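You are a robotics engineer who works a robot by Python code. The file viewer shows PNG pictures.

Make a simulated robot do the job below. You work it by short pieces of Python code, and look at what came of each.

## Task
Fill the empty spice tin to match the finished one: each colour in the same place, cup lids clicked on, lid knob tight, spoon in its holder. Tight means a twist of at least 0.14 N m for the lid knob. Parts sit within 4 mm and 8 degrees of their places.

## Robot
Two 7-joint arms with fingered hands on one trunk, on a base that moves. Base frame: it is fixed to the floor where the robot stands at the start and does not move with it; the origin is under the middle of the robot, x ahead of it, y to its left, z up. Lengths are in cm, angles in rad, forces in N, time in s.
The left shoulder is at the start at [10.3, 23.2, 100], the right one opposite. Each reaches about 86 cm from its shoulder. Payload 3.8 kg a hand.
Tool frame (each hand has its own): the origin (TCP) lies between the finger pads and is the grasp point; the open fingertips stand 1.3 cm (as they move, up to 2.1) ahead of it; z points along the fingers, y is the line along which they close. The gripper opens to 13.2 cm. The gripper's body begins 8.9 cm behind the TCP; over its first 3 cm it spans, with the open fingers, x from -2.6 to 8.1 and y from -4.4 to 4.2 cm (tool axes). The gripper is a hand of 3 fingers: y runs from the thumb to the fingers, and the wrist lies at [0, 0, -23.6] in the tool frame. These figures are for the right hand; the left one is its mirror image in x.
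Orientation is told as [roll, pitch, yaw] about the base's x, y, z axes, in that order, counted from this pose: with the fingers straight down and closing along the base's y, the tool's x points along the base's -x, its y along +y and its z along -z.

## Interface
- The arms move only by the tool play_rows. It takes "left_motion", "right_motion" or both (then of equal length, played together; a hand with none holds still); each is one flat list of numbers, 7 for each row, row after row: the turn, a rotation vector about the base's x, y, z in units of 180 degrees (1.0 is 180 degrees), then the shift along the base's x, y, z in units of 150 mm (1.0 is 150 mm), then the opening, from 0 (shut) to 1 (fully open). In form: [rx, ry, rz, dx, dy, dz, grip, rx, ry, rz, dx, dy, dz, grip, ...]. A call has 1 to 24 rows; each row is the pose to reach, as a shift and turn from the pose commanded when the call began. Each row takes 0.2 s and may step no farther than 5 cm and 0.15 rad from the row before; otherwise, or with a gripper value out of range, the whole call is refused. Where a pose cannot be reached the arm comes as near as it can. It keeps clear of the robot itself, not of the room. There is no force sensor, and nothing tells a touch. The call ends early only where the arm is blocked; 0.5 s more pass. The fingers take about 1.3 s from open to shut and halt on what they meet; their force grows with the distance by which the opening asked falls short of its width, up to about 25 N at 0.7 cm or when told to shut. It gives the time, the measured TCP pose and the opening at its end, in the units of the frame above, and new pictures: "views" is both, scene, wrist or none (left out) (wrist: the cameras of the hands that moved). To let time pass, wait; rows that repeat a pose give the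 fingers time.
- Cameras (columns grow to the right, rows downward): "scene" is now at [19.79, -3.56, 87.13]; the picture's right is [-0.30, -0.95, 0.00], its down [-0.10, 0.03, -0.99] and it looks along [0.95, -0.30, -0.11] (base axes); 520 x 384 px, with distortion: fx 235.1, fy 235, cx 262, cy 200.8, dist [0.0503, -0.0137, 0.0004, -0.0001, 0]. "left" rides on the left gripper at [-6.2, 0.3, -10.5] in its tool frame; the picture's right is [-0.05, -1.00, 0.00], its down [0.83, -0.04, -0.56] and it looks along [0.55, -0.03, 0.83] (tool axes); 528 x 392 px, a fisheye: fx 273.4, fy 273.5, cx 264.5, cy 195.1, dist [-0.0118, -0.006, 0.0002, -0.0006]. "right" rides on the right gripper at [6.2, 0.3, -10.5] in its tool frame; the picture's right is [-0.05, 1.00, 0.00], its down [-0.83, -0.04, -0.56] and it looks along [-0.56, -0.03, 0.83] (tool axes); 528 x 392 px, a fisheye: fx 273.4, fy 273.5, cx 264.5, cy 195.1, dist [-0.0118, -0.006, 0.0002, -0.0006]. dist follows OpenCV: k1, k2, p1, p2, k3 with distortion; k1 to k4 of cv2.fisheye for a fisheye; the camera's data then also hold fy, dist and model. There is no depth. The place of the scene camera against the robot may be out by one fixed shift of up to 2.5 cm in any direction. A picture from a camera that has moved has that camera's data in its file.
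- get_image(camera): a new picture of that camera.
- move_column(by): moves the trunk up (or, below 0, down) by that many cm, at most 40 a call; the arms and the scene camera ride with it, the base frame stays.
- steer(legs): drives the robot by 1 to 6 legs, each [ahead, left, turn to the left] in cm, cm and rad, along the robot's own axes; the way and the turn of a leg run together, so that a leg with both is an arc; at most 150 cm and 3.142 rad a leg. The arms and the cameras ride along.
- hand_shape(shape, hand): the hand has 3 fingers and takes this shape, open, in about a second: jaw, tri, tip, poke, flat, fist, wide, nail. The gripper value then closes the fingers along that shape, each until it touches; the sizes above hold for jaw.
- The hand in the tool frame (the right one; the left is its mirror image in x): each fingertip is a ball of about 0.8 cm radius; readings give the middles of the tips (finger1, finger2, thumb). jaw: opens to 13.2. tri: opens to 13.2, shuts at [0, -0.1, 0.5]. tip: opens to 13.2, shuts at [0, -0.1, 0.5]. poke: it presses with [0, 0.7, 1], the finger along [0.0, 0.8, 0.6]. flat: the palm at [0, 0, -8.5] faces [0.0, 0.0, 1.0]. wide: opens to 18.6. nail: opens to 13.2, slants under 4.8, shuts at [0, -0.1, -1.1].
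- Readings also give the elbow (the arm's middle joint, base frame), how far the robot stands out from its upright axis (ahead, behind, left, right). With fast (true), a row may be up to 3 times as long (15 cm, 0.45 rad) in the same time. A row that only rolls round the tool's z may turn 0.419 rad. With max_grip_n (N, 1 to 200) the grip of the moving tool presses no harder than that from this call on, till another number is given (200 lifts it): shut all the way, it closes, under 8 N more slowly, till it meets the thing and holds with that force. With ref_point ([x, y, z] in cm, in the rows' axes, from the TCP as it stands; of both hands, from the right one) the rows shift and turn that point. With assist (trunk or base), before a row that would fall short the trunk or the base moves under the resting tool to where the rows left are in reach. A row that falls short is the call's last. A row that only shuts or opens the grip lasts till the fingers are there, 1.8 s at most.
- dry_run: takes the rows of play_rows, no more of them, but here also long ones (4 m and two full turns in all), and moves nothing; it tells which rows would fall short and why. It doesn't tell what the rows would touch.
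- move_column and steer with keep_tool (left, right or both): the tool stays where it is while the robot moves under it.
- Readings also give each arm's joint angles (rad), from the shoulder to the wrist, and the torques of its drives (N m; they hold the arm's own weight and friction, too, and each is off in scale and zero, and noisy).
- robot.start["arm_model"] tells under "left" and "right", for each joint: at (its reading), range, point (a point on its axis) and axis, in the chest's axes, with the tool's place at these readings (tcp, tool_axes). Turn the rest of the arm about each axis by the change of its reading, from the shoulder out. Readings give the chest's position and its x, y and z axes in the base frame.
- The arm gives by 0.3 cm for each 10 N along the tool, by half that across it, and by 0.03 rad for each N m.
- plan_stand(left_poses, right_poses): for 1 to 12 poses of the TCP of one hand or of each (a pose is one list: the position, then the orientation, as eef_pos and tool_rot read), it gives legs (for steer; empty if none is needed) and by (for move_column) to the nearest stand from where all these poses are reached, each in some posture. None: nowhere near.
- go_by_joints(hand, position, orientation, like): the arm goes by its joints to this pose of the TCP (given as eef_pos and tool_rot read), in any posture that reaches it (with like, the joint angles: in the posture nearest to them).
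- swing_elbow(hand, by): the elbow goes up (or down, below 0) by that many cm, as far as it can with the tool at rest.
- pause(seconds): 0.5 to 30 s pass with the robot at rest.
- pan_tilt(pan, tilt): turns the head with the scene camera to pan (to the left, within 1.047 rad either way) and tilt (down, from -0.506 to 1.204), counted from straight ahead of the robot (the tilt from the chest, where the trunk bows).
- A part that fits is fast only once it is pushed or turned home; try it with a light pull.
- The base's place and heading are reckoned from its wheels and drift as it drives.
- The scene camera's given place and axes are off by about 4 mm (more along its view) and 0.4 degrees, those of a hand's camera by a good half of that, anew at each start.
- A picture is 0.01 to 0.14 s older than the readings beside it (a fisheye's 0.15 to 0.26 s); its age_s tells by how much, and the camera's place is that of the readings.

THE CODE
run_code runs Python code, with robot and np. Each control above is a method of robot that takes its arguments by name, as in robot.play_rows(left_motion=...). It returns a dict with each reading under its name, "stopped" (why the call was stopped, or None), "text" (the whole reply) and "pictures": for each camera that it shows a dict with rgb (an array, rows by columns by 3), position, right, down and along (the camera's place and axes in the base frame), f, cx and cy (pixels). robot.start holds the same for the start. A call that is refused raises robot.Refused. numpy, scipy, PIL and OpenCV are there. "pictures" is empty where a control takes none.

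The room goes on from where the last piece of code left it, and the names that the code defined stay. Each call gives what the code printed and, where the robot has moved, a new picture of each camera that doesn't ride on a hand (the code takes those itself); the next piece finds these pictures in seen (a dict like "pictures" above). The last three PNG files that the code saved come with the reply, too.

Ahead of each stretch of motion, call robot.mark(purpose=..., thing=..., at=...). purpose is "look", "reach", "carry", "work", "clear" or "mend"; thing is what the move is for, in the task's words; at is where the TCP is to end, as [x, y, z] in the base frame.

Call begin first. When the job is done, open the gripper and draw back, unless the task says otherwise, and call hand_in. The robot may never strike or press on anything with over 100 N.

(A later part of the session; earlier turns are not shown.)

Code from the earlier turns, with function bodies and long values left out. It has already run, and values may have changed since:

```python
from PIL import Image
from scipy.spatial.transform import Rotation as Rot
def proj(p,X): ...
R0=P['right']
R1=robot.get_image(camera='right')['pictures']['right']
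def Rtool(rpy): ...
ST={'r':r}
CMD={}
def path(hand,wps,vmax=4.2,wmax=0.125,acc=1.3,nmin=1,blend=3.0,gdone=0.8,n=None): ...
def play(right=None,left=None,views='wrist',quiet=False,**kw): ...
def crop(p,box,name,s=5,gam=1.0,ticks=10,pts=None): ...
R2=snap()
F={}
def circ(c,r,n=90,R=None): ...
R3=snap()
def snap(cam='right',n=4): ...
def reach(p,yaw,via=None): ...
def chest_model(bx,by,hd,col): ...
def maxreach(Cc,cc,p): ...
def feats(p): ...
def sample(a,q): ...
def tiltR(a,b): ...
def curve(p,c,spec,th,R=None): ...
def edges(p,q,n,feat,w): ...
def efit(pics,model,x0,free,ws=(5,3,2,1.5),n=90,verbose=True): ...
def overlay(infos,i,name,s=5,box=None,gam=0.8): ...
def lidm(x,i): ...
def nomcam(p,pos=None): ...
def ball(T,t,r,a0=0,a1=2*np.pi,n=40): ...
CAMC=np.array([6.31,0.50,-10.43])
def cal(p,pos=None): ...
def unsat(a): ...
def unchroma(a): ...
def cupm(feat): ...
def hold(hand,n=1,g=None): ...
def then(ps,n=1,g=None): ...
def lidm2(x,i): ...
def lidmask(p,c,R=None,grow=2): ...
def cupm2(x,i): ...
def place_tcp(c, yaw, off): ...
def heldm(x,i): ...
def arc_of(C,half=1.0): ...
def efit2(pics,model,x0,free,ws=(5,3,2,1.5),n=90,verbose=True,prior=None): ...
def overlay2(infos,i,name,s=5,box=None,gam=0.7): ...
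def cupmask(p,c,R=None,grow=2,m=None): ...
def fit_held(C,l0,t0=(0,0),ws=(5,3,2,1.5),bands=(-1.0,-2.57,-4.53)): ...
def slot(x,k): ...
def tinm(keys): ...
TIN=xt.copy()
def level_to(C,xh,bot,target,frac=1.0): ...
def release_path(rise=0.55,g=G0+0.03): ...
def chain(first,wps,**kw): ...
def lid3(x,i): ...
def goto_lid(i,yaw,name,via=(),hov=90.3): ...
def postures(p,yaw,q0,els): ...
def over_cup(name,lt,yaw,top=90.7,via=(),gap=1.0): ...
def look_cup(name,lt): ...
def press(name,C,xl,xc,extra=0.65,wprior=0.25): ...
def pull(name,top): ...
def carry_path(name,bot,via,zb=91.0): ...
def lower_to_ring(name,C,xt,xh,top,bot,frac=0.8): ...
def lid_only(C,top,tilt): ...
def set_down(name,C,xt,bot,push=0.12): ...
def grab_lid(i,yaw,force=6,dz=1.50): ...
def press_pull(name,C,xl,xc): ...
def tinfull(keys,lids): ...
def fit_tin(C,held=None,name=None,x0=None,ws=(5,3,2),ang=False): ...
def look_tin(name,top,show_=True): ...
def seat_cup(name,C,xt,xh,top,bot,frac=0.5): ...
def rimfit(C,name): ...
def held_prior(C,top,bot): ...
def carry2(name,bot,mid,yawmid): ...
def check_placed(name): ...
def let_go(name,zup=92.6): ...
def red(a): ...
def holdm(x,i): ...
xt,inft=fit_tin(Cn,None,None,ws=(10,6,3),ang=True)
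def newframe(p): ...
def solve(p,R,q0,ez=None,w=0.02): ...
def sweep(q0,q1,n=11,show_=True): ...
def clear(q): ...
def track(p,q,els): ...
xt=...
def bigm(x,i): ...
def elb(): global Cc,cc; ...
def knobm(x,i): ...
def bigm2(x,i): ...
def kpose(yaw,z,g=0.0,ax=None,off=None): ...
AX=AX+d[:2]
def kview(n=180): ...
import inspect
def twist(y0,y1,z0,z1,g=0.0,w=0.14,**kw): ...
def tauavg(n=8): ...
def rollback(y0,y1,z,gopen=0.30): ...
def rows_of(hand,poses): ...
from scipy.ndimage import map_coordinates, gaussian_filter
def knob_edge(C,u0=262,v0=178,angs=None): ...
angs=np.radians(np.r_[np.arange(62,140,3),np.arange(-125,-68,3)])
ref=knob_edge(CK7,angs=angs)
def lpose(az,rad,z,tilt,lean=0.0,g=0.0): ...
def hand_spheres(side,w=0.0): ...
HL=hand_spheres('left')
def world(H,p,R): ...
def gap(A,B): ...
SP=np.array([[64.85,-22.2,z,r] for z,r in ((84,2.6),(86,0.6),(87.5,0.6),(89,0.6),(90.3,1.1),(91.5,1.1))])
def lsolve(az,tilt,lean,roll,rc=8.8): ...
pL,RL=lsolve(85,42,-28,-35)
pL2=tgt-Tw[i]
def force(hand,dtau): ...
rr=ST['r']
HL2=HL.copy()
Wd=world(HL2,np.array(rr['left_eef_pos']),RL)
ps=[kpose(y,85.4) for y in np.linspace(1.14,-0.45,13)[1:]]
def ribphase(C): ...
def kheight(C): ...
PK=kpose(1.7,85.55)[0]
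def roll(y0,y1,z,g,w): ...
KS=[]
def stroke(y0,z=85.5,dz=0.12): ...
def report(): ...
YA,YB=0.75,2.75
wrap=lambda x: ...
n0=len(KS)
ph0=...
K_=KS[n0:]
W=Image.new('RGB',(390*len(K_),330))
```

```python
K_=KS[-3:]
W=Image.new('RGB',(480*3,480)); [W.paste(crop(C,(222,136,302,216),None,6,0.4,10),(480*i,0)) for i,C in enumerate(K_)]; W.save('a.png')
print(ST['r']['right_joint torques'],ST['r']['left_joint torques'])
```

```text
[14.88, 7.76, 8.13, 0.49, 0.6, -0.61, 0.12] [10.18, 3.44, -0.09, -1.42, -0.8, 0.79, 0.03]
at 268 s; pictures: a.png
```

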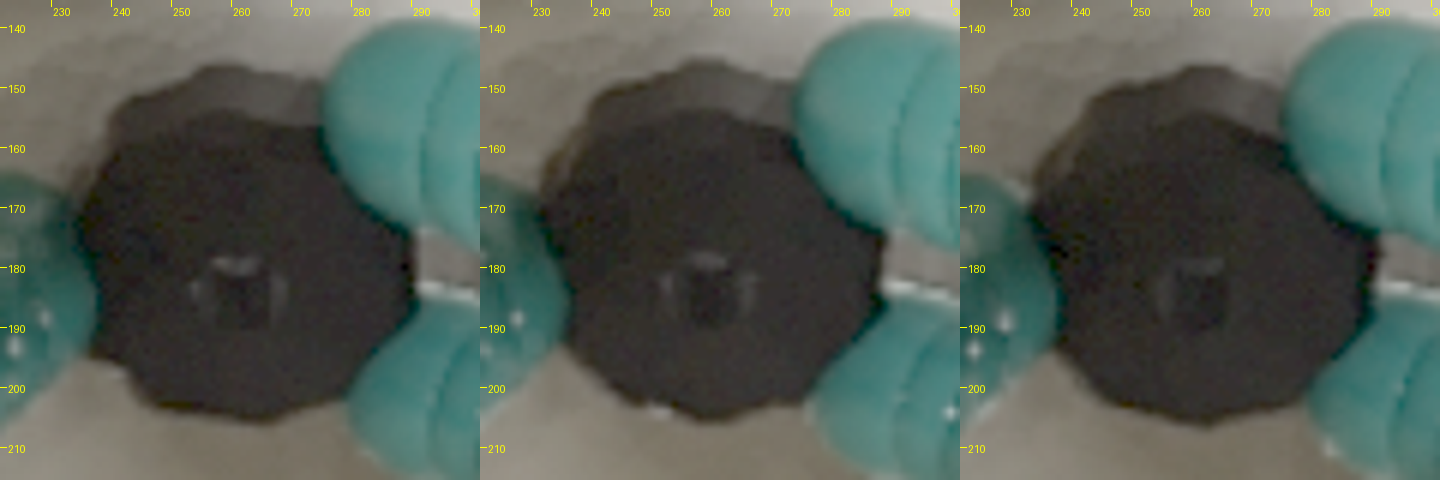

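```python
n0=len(KS)
robot.mark(purpose='work',thing='lid knob',at=[float(PK[0]),float(PK[1]),85.3])
for k in range(4):
    t7,ph=stroke(YA,z=85.45,dz=0.15)
    if t7>0.22 or ST['r']['right_tool_rot'][2]>0.757: break
K_=KS[n0-1:]
W=Image.new('RGB',(320*len(K_),320)); [W.paste(crop(C,(222,136,302,216),None,4,0.4,10),(320*i,0)) for i,C in enumerate(K_)]; W.save('a.png')
```

```text
t 273.9 z 85.41 yaw 0.754 w 1.96 J7 0.71 rib 0.070 (0.09) h 1.33 lid [-0.66  0.02  1.68] dv 5.1 tips [[1.18, 0.86, 0.3], [-1.17, 1.89, 0.44], [-0.04, -1.77, 0.27]] L 10.48
at 274 s; pictures: scene, a.png
```

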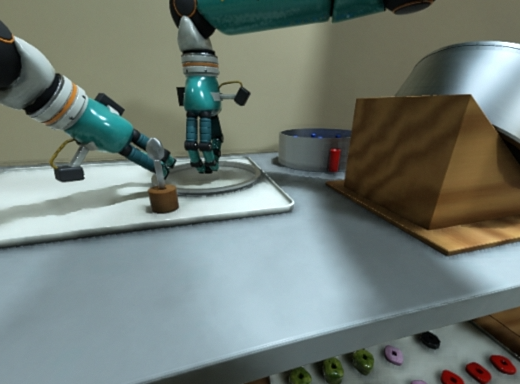

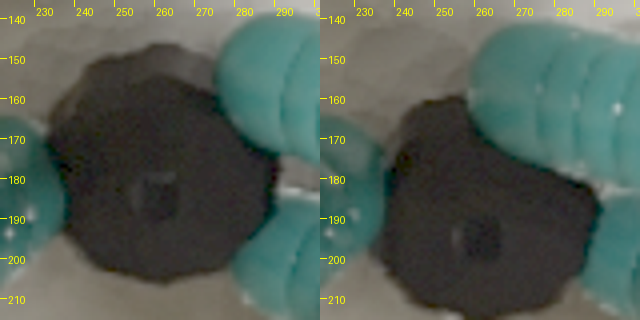

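```python
C=KS[-1]; xb,infb=efit2([C],bigm2,[*(C['tcp']+C['Rt']@[-0.66,0,0])[:2],83.5,10.4],[0,1,2],ws=(8,5,3,2,1.5),n=400,verbose=False); print('lid',xb,infb['n'],infb['med'])
AXN=xb[:2].copy()
c=CMD['right']; psr=[(c['p'],c['R'],0.33)]*3+[(np.r_[c['p'][:2],85.45],c['R'],0.33)]
psl=hold('left',3)
CMD_l=dict(CMD['left'])
psl+=path('left',[(pL2+[0,0.5,3],RL,0.0),(pL2+[-3,9,12],RL,0.2),([53.4,5.6,116],[0,0,0.268],1.0)])
print(len(psl),'spoon gap %.1f'%min(gap(world(hand_spheres('left',13.2*g),q,Rq),SP) for q,Rq,g in psl))
print(robot.dry_run(left_motion=rows_of('left',psl[:24]))['text'][:200])
robot.mark(purpose='clear',thing='lid knob',at=[53.4,5.6,116.0])
play(right=psr,left=psl,views='none')
AX=AXN; CK15,xb,lt=kview(300); crop(CK15,(0,0,528,392),'a.png',2,0.7,0)
```

```text
lid [ 75.94 -32.38  83.61  10.4 ] 243 0.1331672551144272
25 spoon gap 2.2
every row is in reach
left fingertips at the last pose, as now bent (base frame): [[54.9, 5.7, 115.6], [52.5, 5.2, 115.4], [53.8, 5.3, 115.6]]
t 280.6 right pos [75.43, -32.82, 85.48] err [-0.05  0.02  0.03] rot [0.003, -0.005, 0.749] w 4.34 
  tips [[1.22, 2.98, 0.6], [-1.19, 3.02, 0.49], [0.04, -3.06, 0.4]] elbow [52.56, -52.04, 111.02] 
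  q [1.492, 1.363, -1.072, 1.527, -1.552, 1.504, 1.607] tau [13.64, 10.17, 7.59, -0.15, 0.01, -0.09, 0.06]
t 280.6 left pos [53.46, 5.78, 116.1] err [0.06 0.18 0.1 ] rot [-0.005, -0.001, 0.266] w 13.17 
  tips [[-1.14, 7.41, 0.44], [1.15, 7.38, 0.52], [-0.06, -7.5, 0.4]] elbow [36.51, 28.48, 130.22] 
  q [2.484, 0.92, -1.316, 1.56, -0.997, 1.833, -0.293] tau [12.88, 2.88, 4.82, -2.94, -0.06, 0.03, 0.06]
cam tcp [0.04 0.09 0.04] cam yaw err 0.0002
lid centre [ 75.54 -32.72  83.62] in tool [-0.12  0.05  1.83] n 191 med 0.14
at 281 s; pictures: scene, c1.png, c2.png, a.png
```

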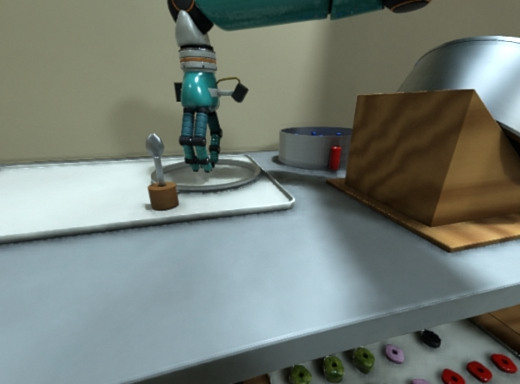

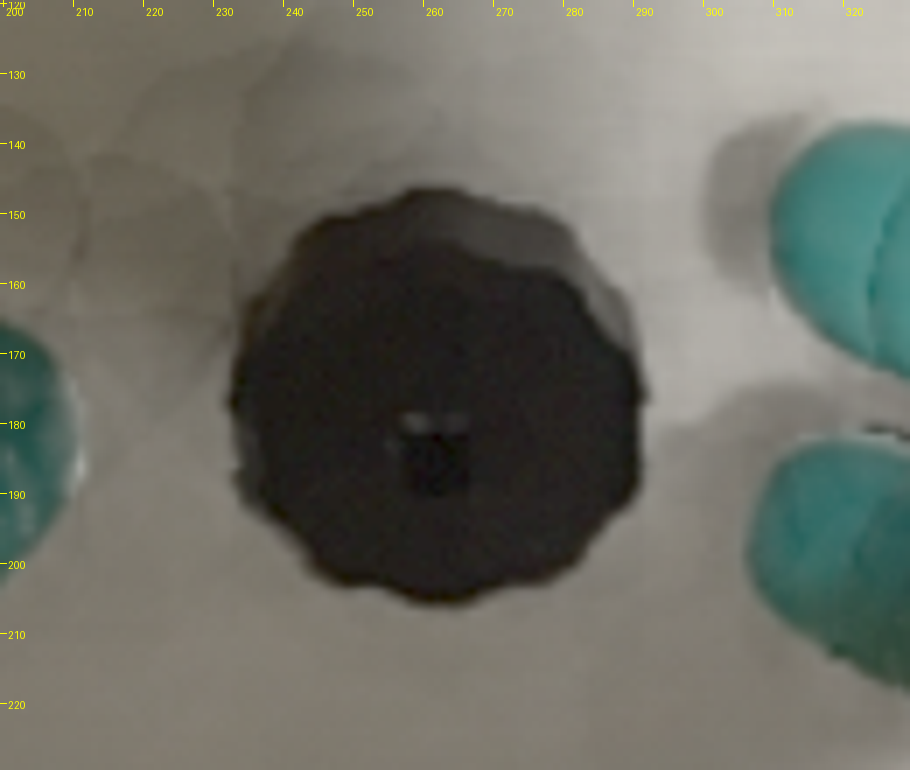

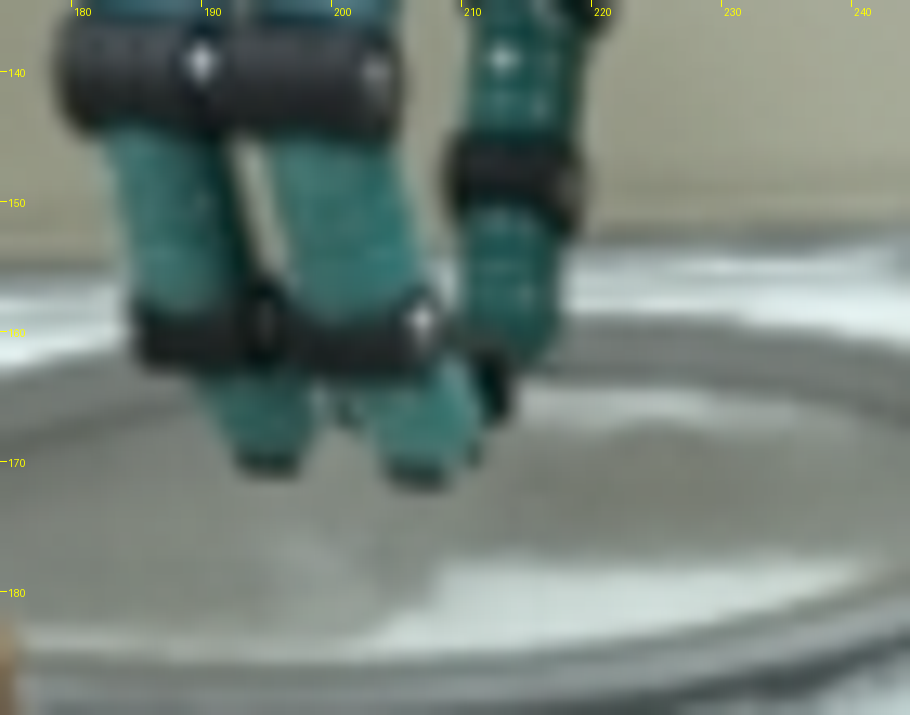

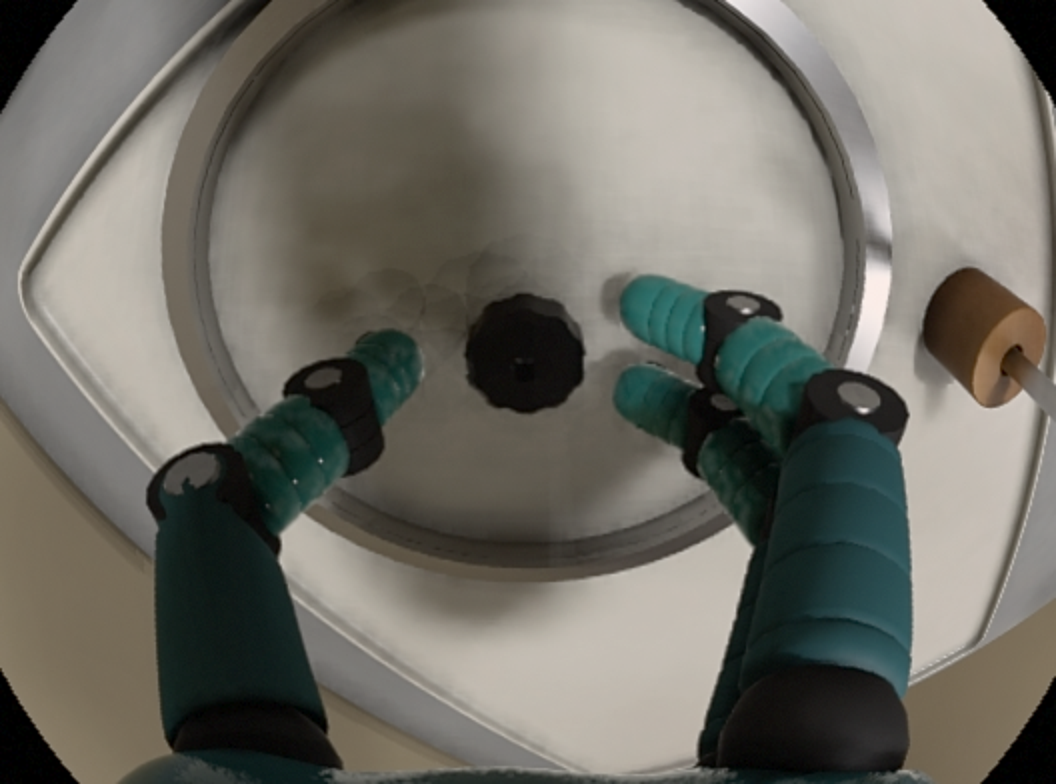

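```python
c=CMD['right']; R0_=c['R']; pk=np.r_[c['p'][:2]+(R0_@[-0.06,-0.03,0])[:2],85.33]
robot.mark(purpose='reach',thing='lid (by its knob)',at=list(map(float,pk)))
play(right=[(pk,R0_,0.2),(pk,R0_,0.0),(pk,R0_,0.0)],views='none',max_grip_n=20)
tau1=np.array(ST['r']['right_joint torques'])
robot.mark(purpose='carry',thing='lid',at=list(map(float,pk+[0,0,3])))
play(right=[(pk+[0,0,z],R0_,0.0) for z in (0.4,1.2,2.3,3.0)],views='none')
print('force',force('right',np.array(ST['r']['right_joint torques'])-tau1)); elb()
CB0=cal(snap(n=3)); crop(CB0,(0,0,528,392),'a.png',2,0.7,0); crop(snap('scene',3),(130,110,290,220),'b.png',6,0.7,10)
print(TIN)
```

```text
t 282.2 right pos [75.58, -32.87, 85.28] err [ 0.03 -0.05 -0.05] rot [0.003, -0.004, 0.749] w 1.82 
  tips [[1.11, 1.74, 0.52], [-1.18, 1.75, 0.53], [-0.02, -1.68, 0.36]] elbow [52.51, -51.72, 111.04] 
  q [1.491, 1.363, -1.073, 1.525, -1.553, 1.501, 1.606] tau [13.98, 10.01, 8.17, 0.33, 0.36, -0.11, 0.08]
t 283.3 right pos [75.64, -32.82, 88.33] err [0.09 0.   0.  ] rot [0.003, -0.005, 0.749] w 1.74 
  tips [[1.11, 1.74, 0.52], [-1.18, 1.75, 0.53], [0.05, -1.6, 0.42]] elbow [52.33, -51.84, 111.76] 
  q [1.536, 1.379, -1.051, 1.527, -1.531, 1.562, 1.606] tau [15.16, 10.6, 8.66, -0.4, 0.06, -0.01, 0.0]
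force [-1.54  0.6  -1.74]
elbow [52.33, -51.84, 111.76] clear 10.5
[ 72.84 -61.91  89.7    9.8    2.58  83.8    3.01]
at 283 s; pictures: scene, a.png, b.png
```

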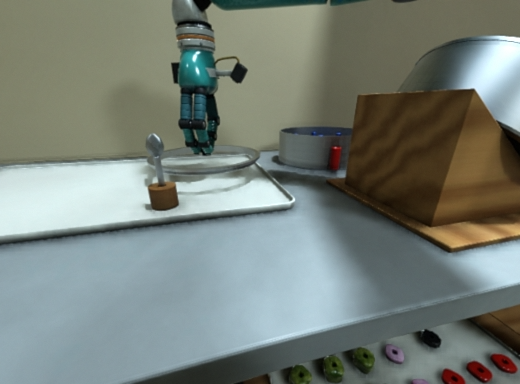

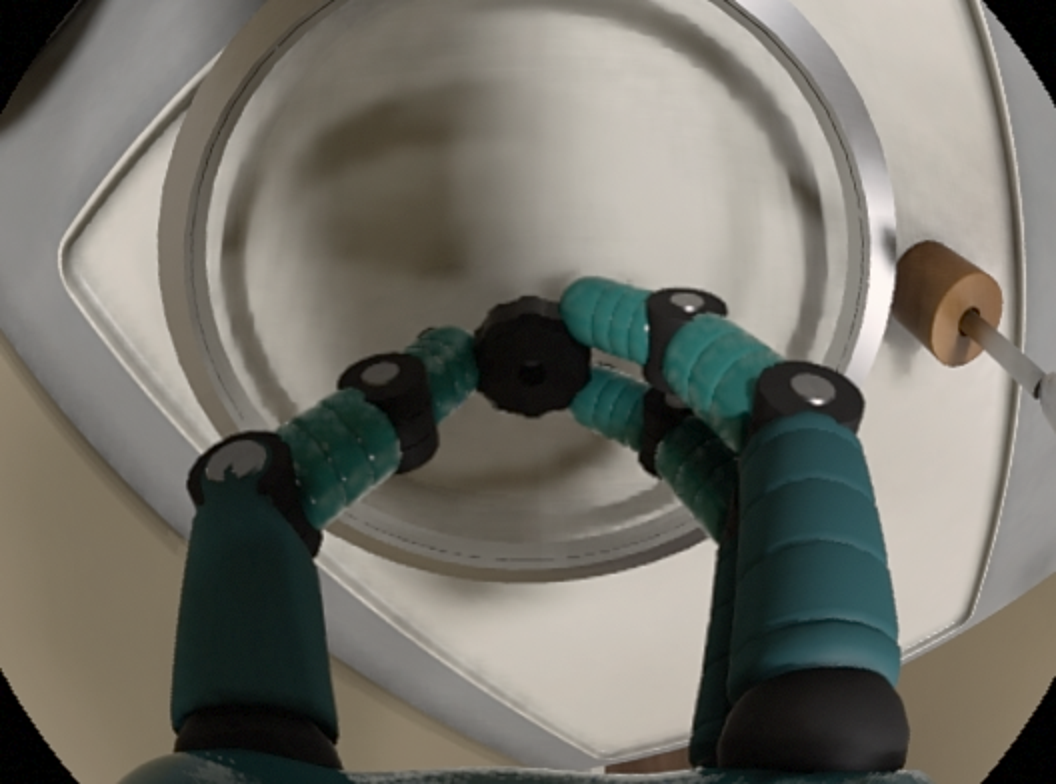

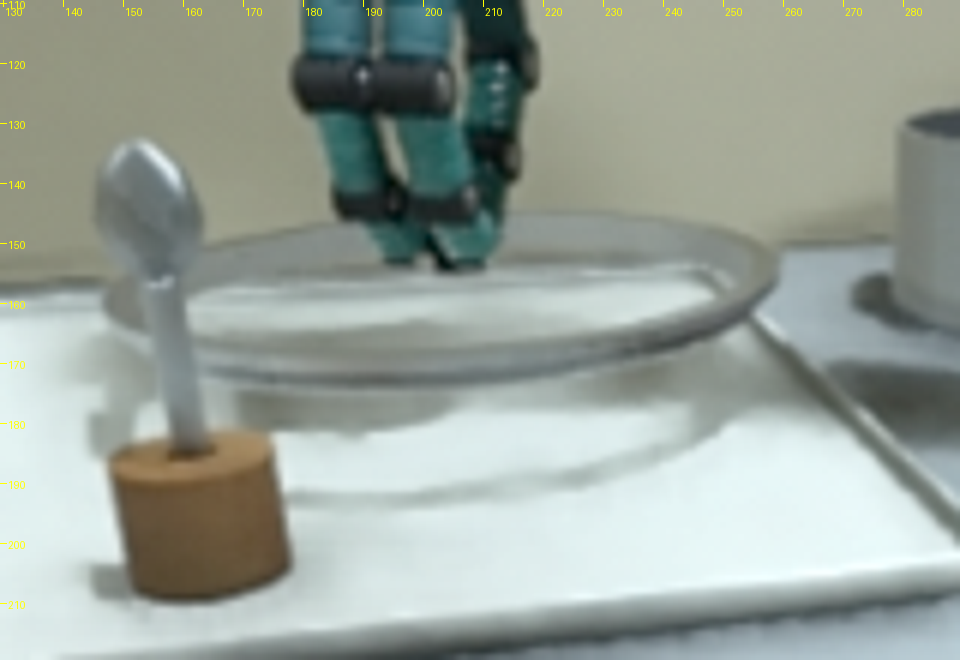

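```python
def Rt2(a,b): return Rot.from_rotvec([a,b,0]).as_matrix()
def bigm3(x,i):
    R=Rt2(x[4],x[5]); return [(x[:3],R,(x[3],[0],'out','any')),(x[:3]+R@[0,0,x[7]],R,(x[6],[0],'out','any'))]
for nm in ('CK15','CB0'):
    C=globals()[nm]; x0=np.r_[C['tcp']+C['Rt']@[-0.1,0.05,1.8],10.4,0,0,9.2,-1.2]
    x,inf=efit2([C],lambda x,i:bigm3(x,i)[:1],x0,[0,1,2,4,5],ws=(8,5,3,2,1.5),n=400); print(nm,C['Rt'].T@(x[:3]-C['tcp']),np.degrees(x[4:6]))
overlay2(inf,'a.png') if False else None
pts=proj(CB0,circ(x[:3],10.4,200,Rt2(x[4],x[5])))
crop(CB0,(60,0,470,310),'a.png',3,0.7,0,pts=[(pts,'red')])
```

```text
  fit [ 75.526 -32.696  83.623  10.4    -0.003  -0.002   9.2    -1.2  ] n 261 med 0.13
CK15 [-0.13  0.08  1.83] [-0.2 -0.1]
  fit [ 75.509 -32.587  86.671  10.4    -0.022   0.001   9.2    -1.2  ] n 241 med 0.13
CB0 [-0.13  0.19  1.66] [-1.24  0.08]
at 283 s; pictures: a.png
```

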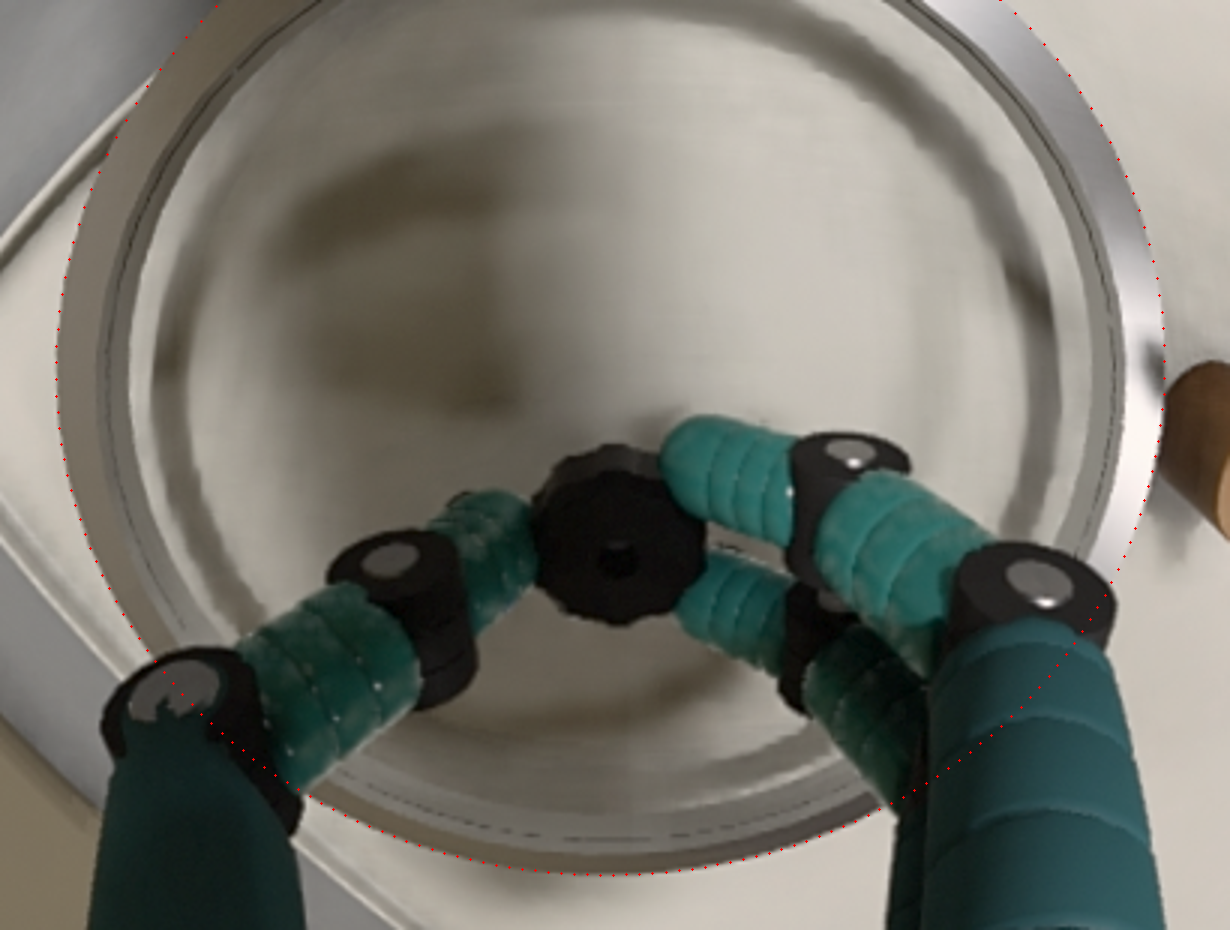

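```python
LOFF=np.array([-0.13,0.19,1.66]); YT=0.3
def bpose(cxy,z,yaw=None,g=0.0):
    R=Rtool([0,0,YT if yaw is None else yaw]); o=R@LOFF; return (np.r_[np.array(cxy)-o[:2],z],R,g)
pt,Rt_,_=bpose(TIN[:2],95.5)
ps=path('right',[([75.2,-35,97],[0,0,0.7],0.0),([74,-50,100],[0,0,0.45],0.0),(pt+[0,0.5,3],Rt_,0.0),(pt,Rt_,0.0)],vmax=3.4,acc=0.9,blend=4.0)
print(len(ps),robot.dry_run(right_motion=rows_of('right',ps[:24]))['text'][:200])
robot.mark(purpose='carry',thing='lid',at=list(map(float,pt)))
play(right=ps,views='none'); elb()
CB1=cal(snap(n=3)); crop(CB1,(0,0,528,392),'a.png',2,0.7,0); crop(snap('scene',3),(260,70,380,185),'b.png',8,0.7,10)
```

```text
15 every row is in reach
right fingertips at the last pose, as now bent (base frame): [[71.2, -60.9, 95.0], [73.4, -60.1, 95.0], [73.3, -63.7, 95.1]]
t 286.8 right pos [72.77, -62.11, 95.49] err [-0.01  0.02 -0.01] rot [-0.004, 0.0, 0.299] w 1.75 
  tips [[1.11, 1.74, 0.52], [-1.18, 1.75, 0.53], [0.05, -1.6, 0.42]] elbow [43.0, -59.42, 117.82] 
  q [1.401, 1.794, -1.051, 1.126, -1.328, 1.592, 1.274] tau [9.48, 15.13, 7.46, -1.41, -0.07, -0.13, -0.01]
elbow [43.0, -59.42, 117.82] clear 14.5
at 287 s; pictures: scene, a.png, b.png
```

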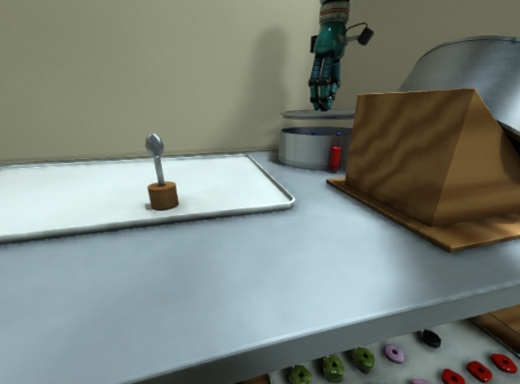

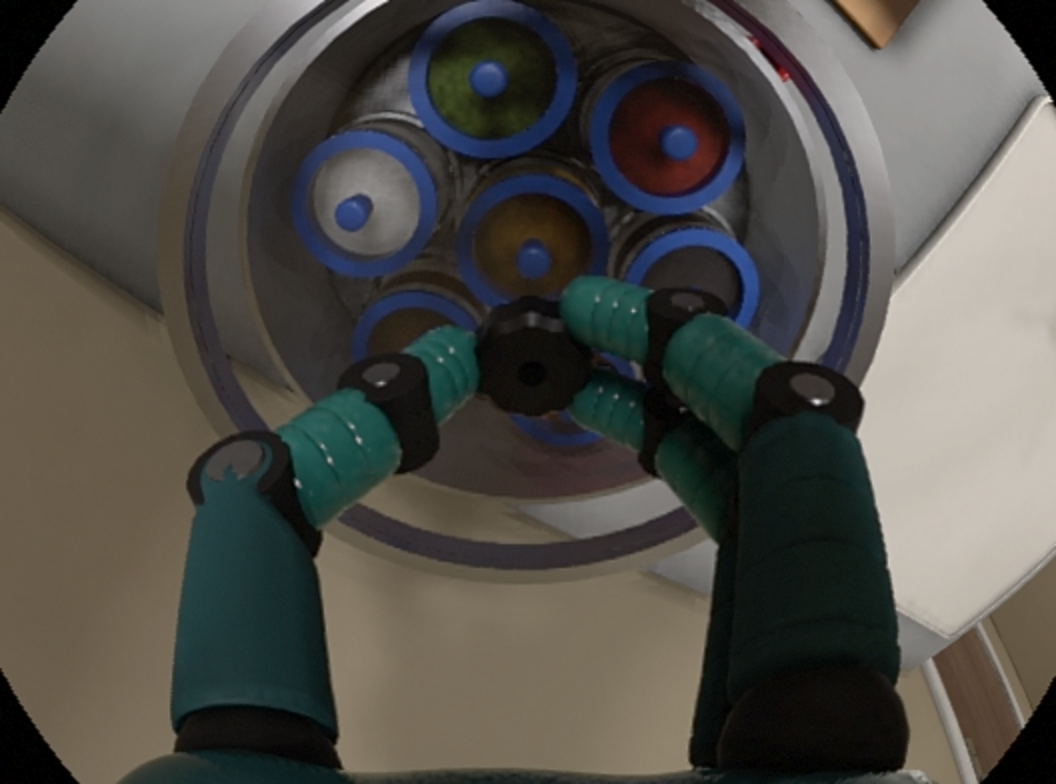

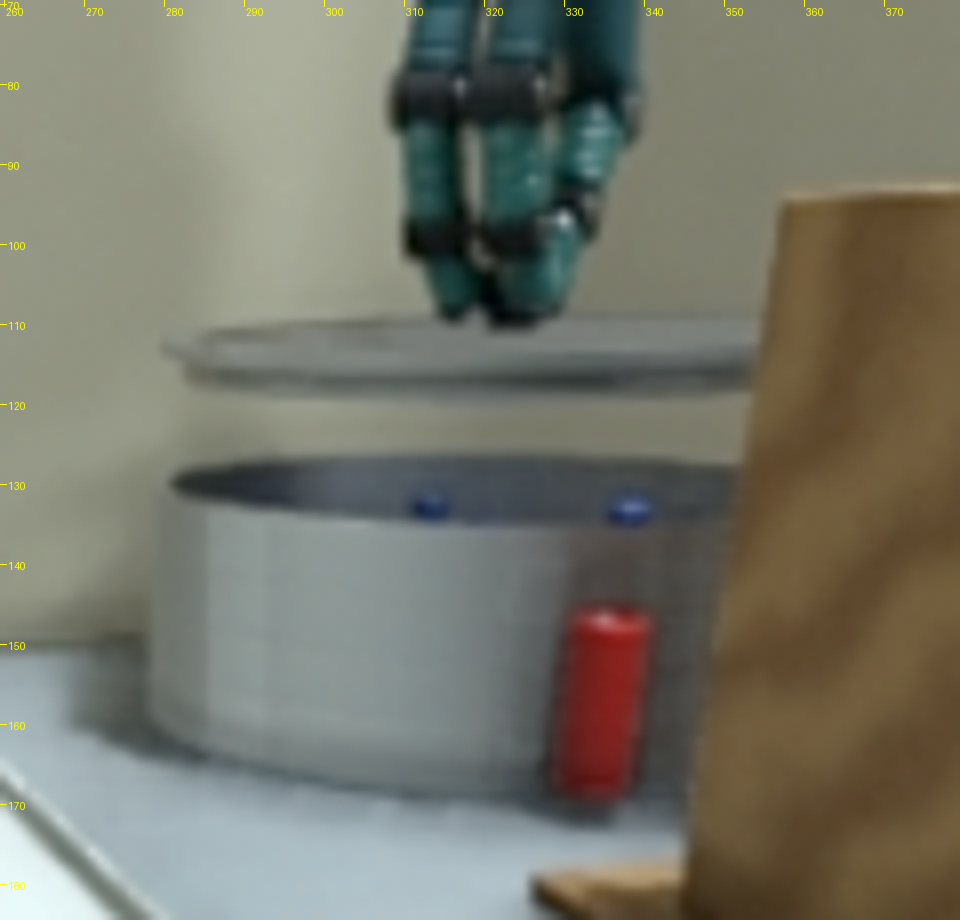

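```python
def lidfit(C,off=None):
    x0=np.r_[C['tcp']+C['Rt']@(LOFF if off is None else off),10.4,-0.02,0,9.2,-1.2]
    x,inf=efit2([C],lambda x,i:bigm3(x,i)[:1],x0,[0,1,2,4,5],ws=(4,3,2,1.5),n=400); print('  lid in tool',C['Rt'].T@(x[:3]-C['tcp']),'tilt',np.degrees(x[4:6])); return x,inf
xl,infl=lidfit(CB1)
rim=lambda x,i:[(x[:3],None,(x[3],[0],'out','lum+'))]
xr,infr=efit2([CB1],rim,[*TIN[:3],9.8],[0,1,2],ws=(5,3,2,1.5),n=400)
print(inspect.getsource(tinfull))
xt,inft=fit_tin(CB1,None,None,ang=True)
print('rim-lid',xr[:2]-xl[:2],'cups-lid',xt[:2]-xl[:2], CB1['tcp_cam']-CB1['tcp'])
overlay2([infl,infr,inft],0,'a.png',3,(60,0,470,310))
```

```text
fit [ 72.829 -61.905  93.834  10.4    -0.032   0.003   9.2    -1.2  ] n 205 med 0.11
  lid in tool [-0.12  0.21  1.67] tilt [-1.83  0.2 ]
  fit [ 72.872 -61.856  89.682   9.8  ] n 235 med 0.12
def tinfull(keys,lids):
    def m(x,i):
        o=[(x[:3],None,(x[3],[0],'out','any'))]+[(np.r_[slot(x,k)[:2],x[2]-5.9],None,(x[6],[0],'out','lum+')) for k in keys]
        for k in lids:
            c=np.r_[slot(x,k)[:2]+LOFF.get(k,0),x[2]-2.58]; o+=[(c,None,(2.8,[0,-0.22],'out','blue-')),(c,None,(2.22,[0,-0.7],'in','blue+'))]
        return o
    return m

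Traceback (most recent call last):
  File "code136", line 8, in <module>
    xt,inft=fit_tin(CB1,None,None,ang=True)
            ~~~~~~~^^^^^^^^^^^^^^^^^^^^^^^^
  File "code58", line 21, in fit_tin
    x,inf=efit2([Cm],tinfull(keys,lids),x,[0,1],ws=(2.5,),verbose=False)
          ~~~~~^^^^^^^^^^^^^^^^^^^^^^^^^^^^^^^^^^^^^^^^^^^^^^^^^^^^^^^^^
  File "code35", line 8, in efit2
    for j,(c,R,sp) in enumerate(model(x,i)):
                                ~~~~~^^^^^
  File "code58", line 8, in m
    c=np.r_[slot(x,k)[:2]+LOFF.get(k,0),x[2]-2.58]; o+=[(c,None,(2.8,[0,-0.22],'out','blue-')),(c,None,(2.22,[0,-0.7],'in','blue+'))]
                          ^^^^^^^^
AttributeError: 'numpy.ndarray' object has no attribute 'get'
at 287 s; pictures: none, as the robot has not moved
```

```python
BOFF=np.array([-0.12,0.21,1.67]); LOFF={}
def lidfit(C,off=None):
    x0=np.r_[C['tcp']+C['Rt']@(BOFF if off is None else off),10.4,-0.01,0,9.2,-1.2]
    x,inf=efit2([C],lambda x,i:bigm3(x,i)[:1],x0,[0,1,2,4,5],ws=(4,3,2,1.5),n=400); print('  lid in tool',C['Rt'].T@(x[:3]-C['tcp']),'tilt',np.degrees(x[4:6])); return x,inf
xt,inft=fit_tin(CB1,None,None,ang=True)
print('rim-lid',xr[:2]-xl[:2],'cups-lid',xt[:2]-xl[:2], CB1['tcp_cam']-CB1['tcp'])
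overlay2([infl,infr,inft],0,'a.png',3,(60,0,470,310))
c=CMD['right']; Rlev=Rt2(-xl[4]*0.85,-xl[5]*0.85)@c['R']
cl=np.r_[xr[:2],0]
def bp(zl,g=0.0): return (np.r_[cl[:2],zl]-Rlev@BOFF,Rlev,g)
ps=path('right',[bp(91.45)],vmax=1.0,acc=0.6)
robot.mark(purpose='carry',thing='lid',at=list(map(float,ps[-1][0])))
play(right=ps,views='none'); elb(); tau2=np.array(ST['r']['right_joint torques'])
CB2=cal(snap(n=3)); xl,infl=lidfit(CB2); xt,inft=fit_tin(CB2,None,xt); print('cups-lid',xt[:3]-xl[:3])
overlay2([infl,inft],0,'b.png',3,(60,0,470,310)); crop(snap('scene',3),(265,95,365,175),'c.png',10,0.7,10)
```

```text
fit [ 72.904 -61.834  89.726   9.805   2.567  83.8     3.012] n 711 med 0.44
rim-lid [0.04 0.05] cups-lid [0.07 0.07] [ 0.12  0.06 -0.09]
t 288.1 right pos [72.92, -62.12, 93.12] err [0.11 0.02 0.01] rot [0.022, -0.009, 0.299] w 1.75 
  tips [[1.11, 1.74, 0.52], [-1.18, 1.75, 0.53], [0.05, -1.6, 0.42]] elbow [43.08, -59.49, 117.18] 
  q [1.347, 1.787, -1.068, 1.121, -1.274, 1.527, 1.255] tau [9.48, 16.29, 7.67, -1.63, -0.06, 0.02, 0.0]
elbow [43.08, -59.49, 117.18] clear 14.1
  fit [ 72.856 -61.881  91.454  10.4    -0.003   0.012   9.2    -1.2  ] n 211 med 0.13
  lid in tool [-0.1   0.2   1.66] tilt [-0.16  0.67]
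  fit [ 72.915 -61.86   89.694   9.805   2.58   83.8     3.012] n 504 med 0.41
cups-lid [ 0.06  0.02 -1.76]
at 288 s; pictures: scene, a.png, b.png, c.png
```

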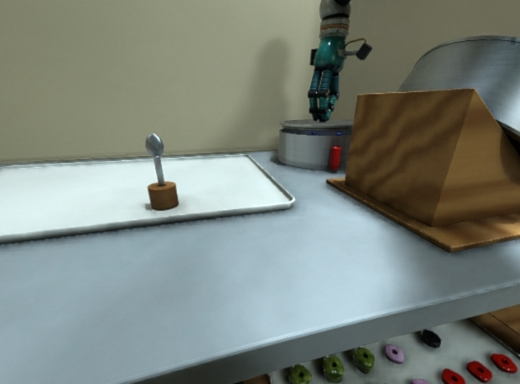

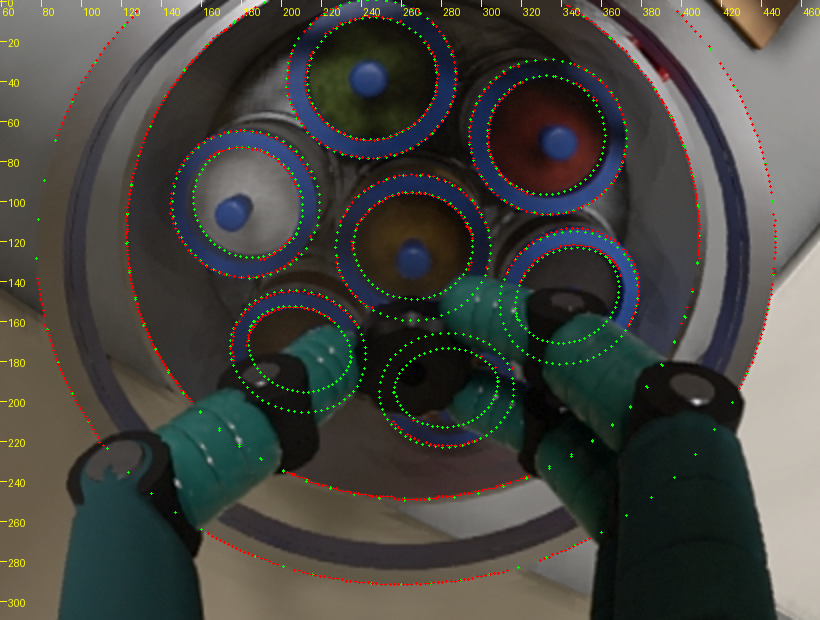

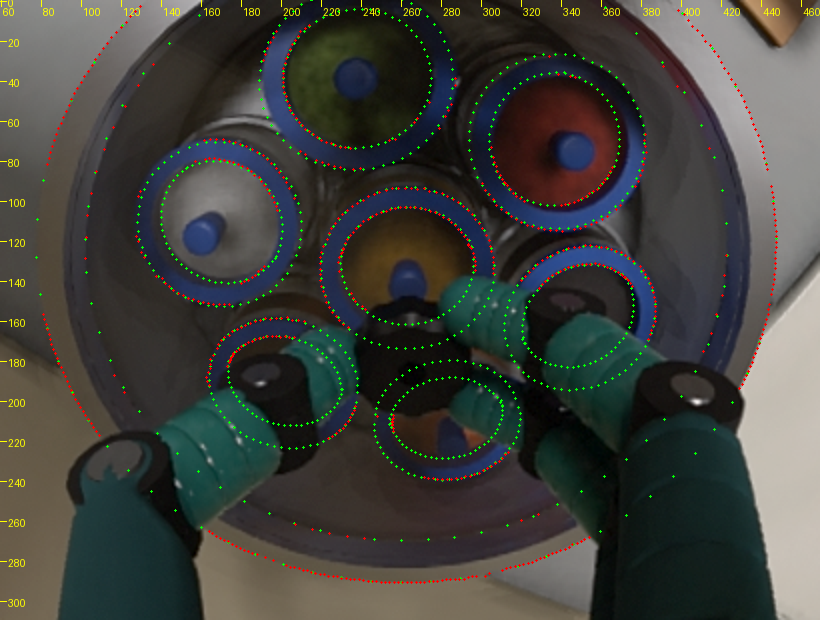

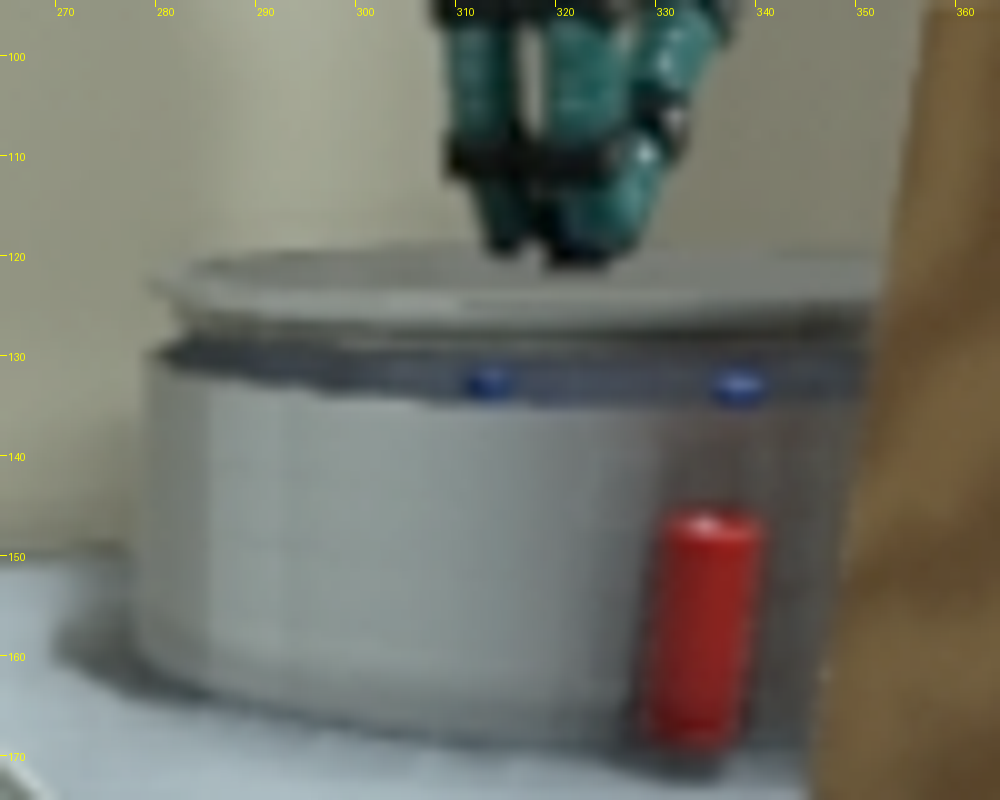

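```python
cl[:2]+=[0.03,0.0]
ps=[bp(z) for z in (91.1,90.7,90.35,90.05,89.85)]
robot.mark(purpose='carry',thing='lid',at=list(map(float,ps[-1][0])))
play(right=ps,views='none'); print('force',force('right',np.array(ST['r']['right_joint torques'])-tau2))
CB3=cal(snap(n=3)); xl,infl=lidfit(CB3); xt,inft=fit_tin(CB3,None,xt); print('cups-lid',xt[:3]-xl[:3])
overlay2([infl,inft],0,'b.png',3,(60,0,470,310)); crop(snap('scene',3),(265,95,365,175),'c.png',10,0.7,10)
```

```text
t 289.3 right pos [73.01, -62.16, 91.52] err [ 0.17 -0.02  0.01] rot [0.022, -0.009, 0.299] w 1.75 
  tips [[1.11, 1.74, 0.52], [-1.18, 1.75, 0.53], [0.05, -1.6, 0.42]] elbow [43.22, -59.47, 116.75] 
  q [1.316, 1.78, -1.079, 1.127, -1.262, 1.485, 1.253] tau [8.83, 17.17, 7.09, -1.51, 0.11, -0.17, 0.05]
force [ 1.36  0.84 -0.05]
  fit [ 72.894 -61.871  89.857  10.4    -0.001   0.009   9.2    -1.2  ] n 204 med 0.13
  lid in tool [-0.12  0.2   1.66] tilt [-0.04  0.5 ]
  fit [ 72.839 -61.856  89.57    9.805   2.58   83.8     3.012] n 495 med 0.41
cups-lid [-0.05  0.01 -0.29]
at 289 s; pictures: scene, b.png, c.png
```

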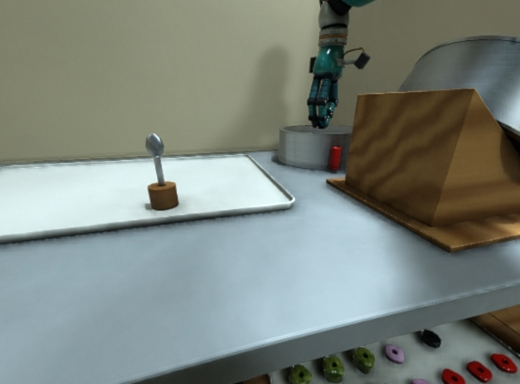

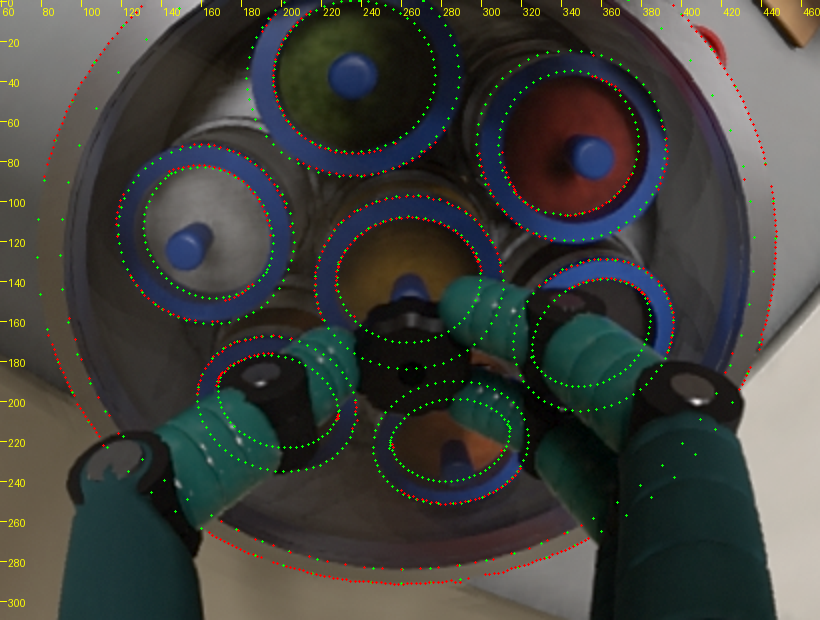

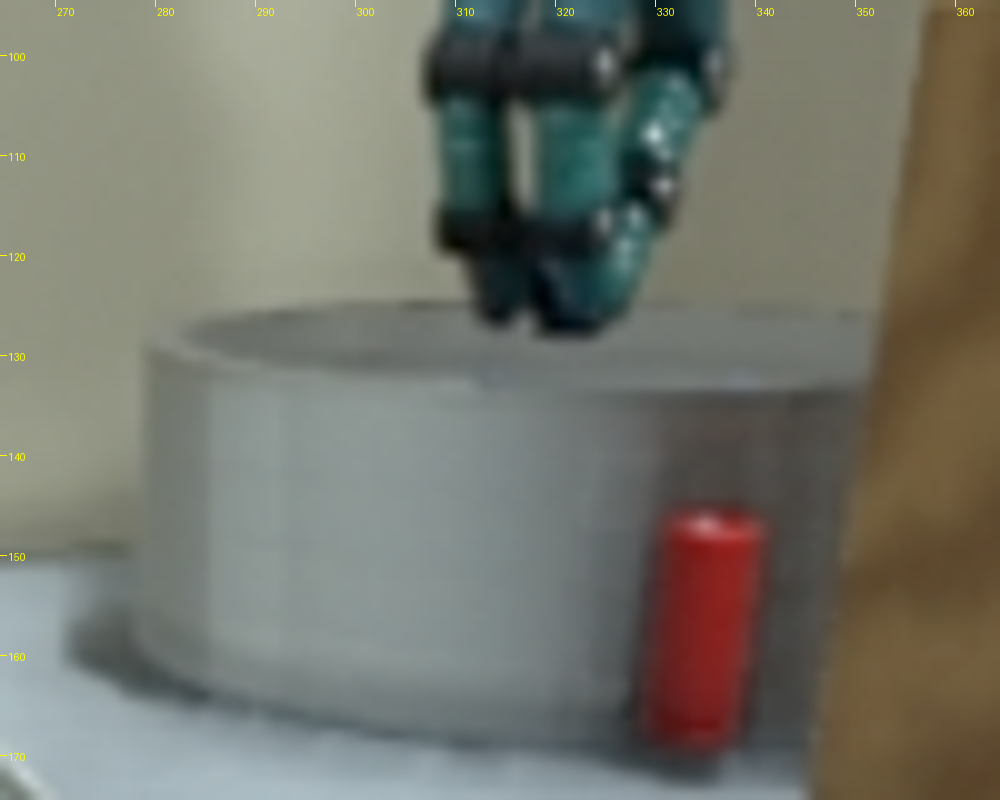

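```python
ps=[bp(z) for z in (89.65,89.45)]
robot.mark(purpose='work',thing='lid',at=list(map(float,ps[-1][0])))
play(right=ps,views='none'); print('force',force('right',np.array(ST['r']['right_joint torques'])-tau2))
CB4=cal(snap(n=3)); xl,infl=lidfit(CB4); xt,inft=fit_tin(CB4,None,xt); print('cups-lid',xt[:3]-xl[:3])
crop(snap('scene',3),(265,95,365,175),'c.png',10,0.7,10)
# the finished tin's spoon
ims=[]
for P in (R0,R1,R2,R3):
    u,v=np.ravel(proj(P,np.array([F['bowl']]))); print(u,v); ims.append(crop(P,(int(u)-25,int(v)-25,int(u)+25,int(v)+25),None,7,0.7,10))
W=Image.new('RGB',(350*len(ims),350)); [W.paste(im,(350*i,0)) for i,im in enumerate(ims)]; W.save('a.png')
```

```text
t 289.9 right pos [72.92, -62.11, 91.52] err [0.08 0.03 0.41] rot [0.021, -0.012, 0.298] w 1.76 
  tips [[1.11, 1.74, 0.52], [-1.18, 1.75, 0.53], [0.05, -1.6, 0.42]] elbow [43.22, -59.47, 116.75] 
  q [1.312, 1.78, -1.079, 1.126, -1.26, 1.48, 1.253] tau [6.02, 13.44, 4.48, -0.94, 0.02, -0.24, 0.05]
force [0.26 0.96 9.96]
  fit [ 72.91  -61.872  89.496  10.4    -0.002  -0.003   9.2    -1.2  ] n 205 med 0.12
  lid in tool [-0.12  0.2   1.62] tilt [-0.14 -0.15]
  fit [ 72.811 -61.834  89.404   9.805   2.58   83.8     3.012] n 428 med 0.42
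cups-lid [-0.1   0.04 -0.09]
47.22621626740522 169.9530743460333
96.44180198856643 129.56994293716457
255.06768308673543 136.46487073944522
192.57030871889648 201.63738744693362
at 290 s; pictures: scene, c.png, a.png
```

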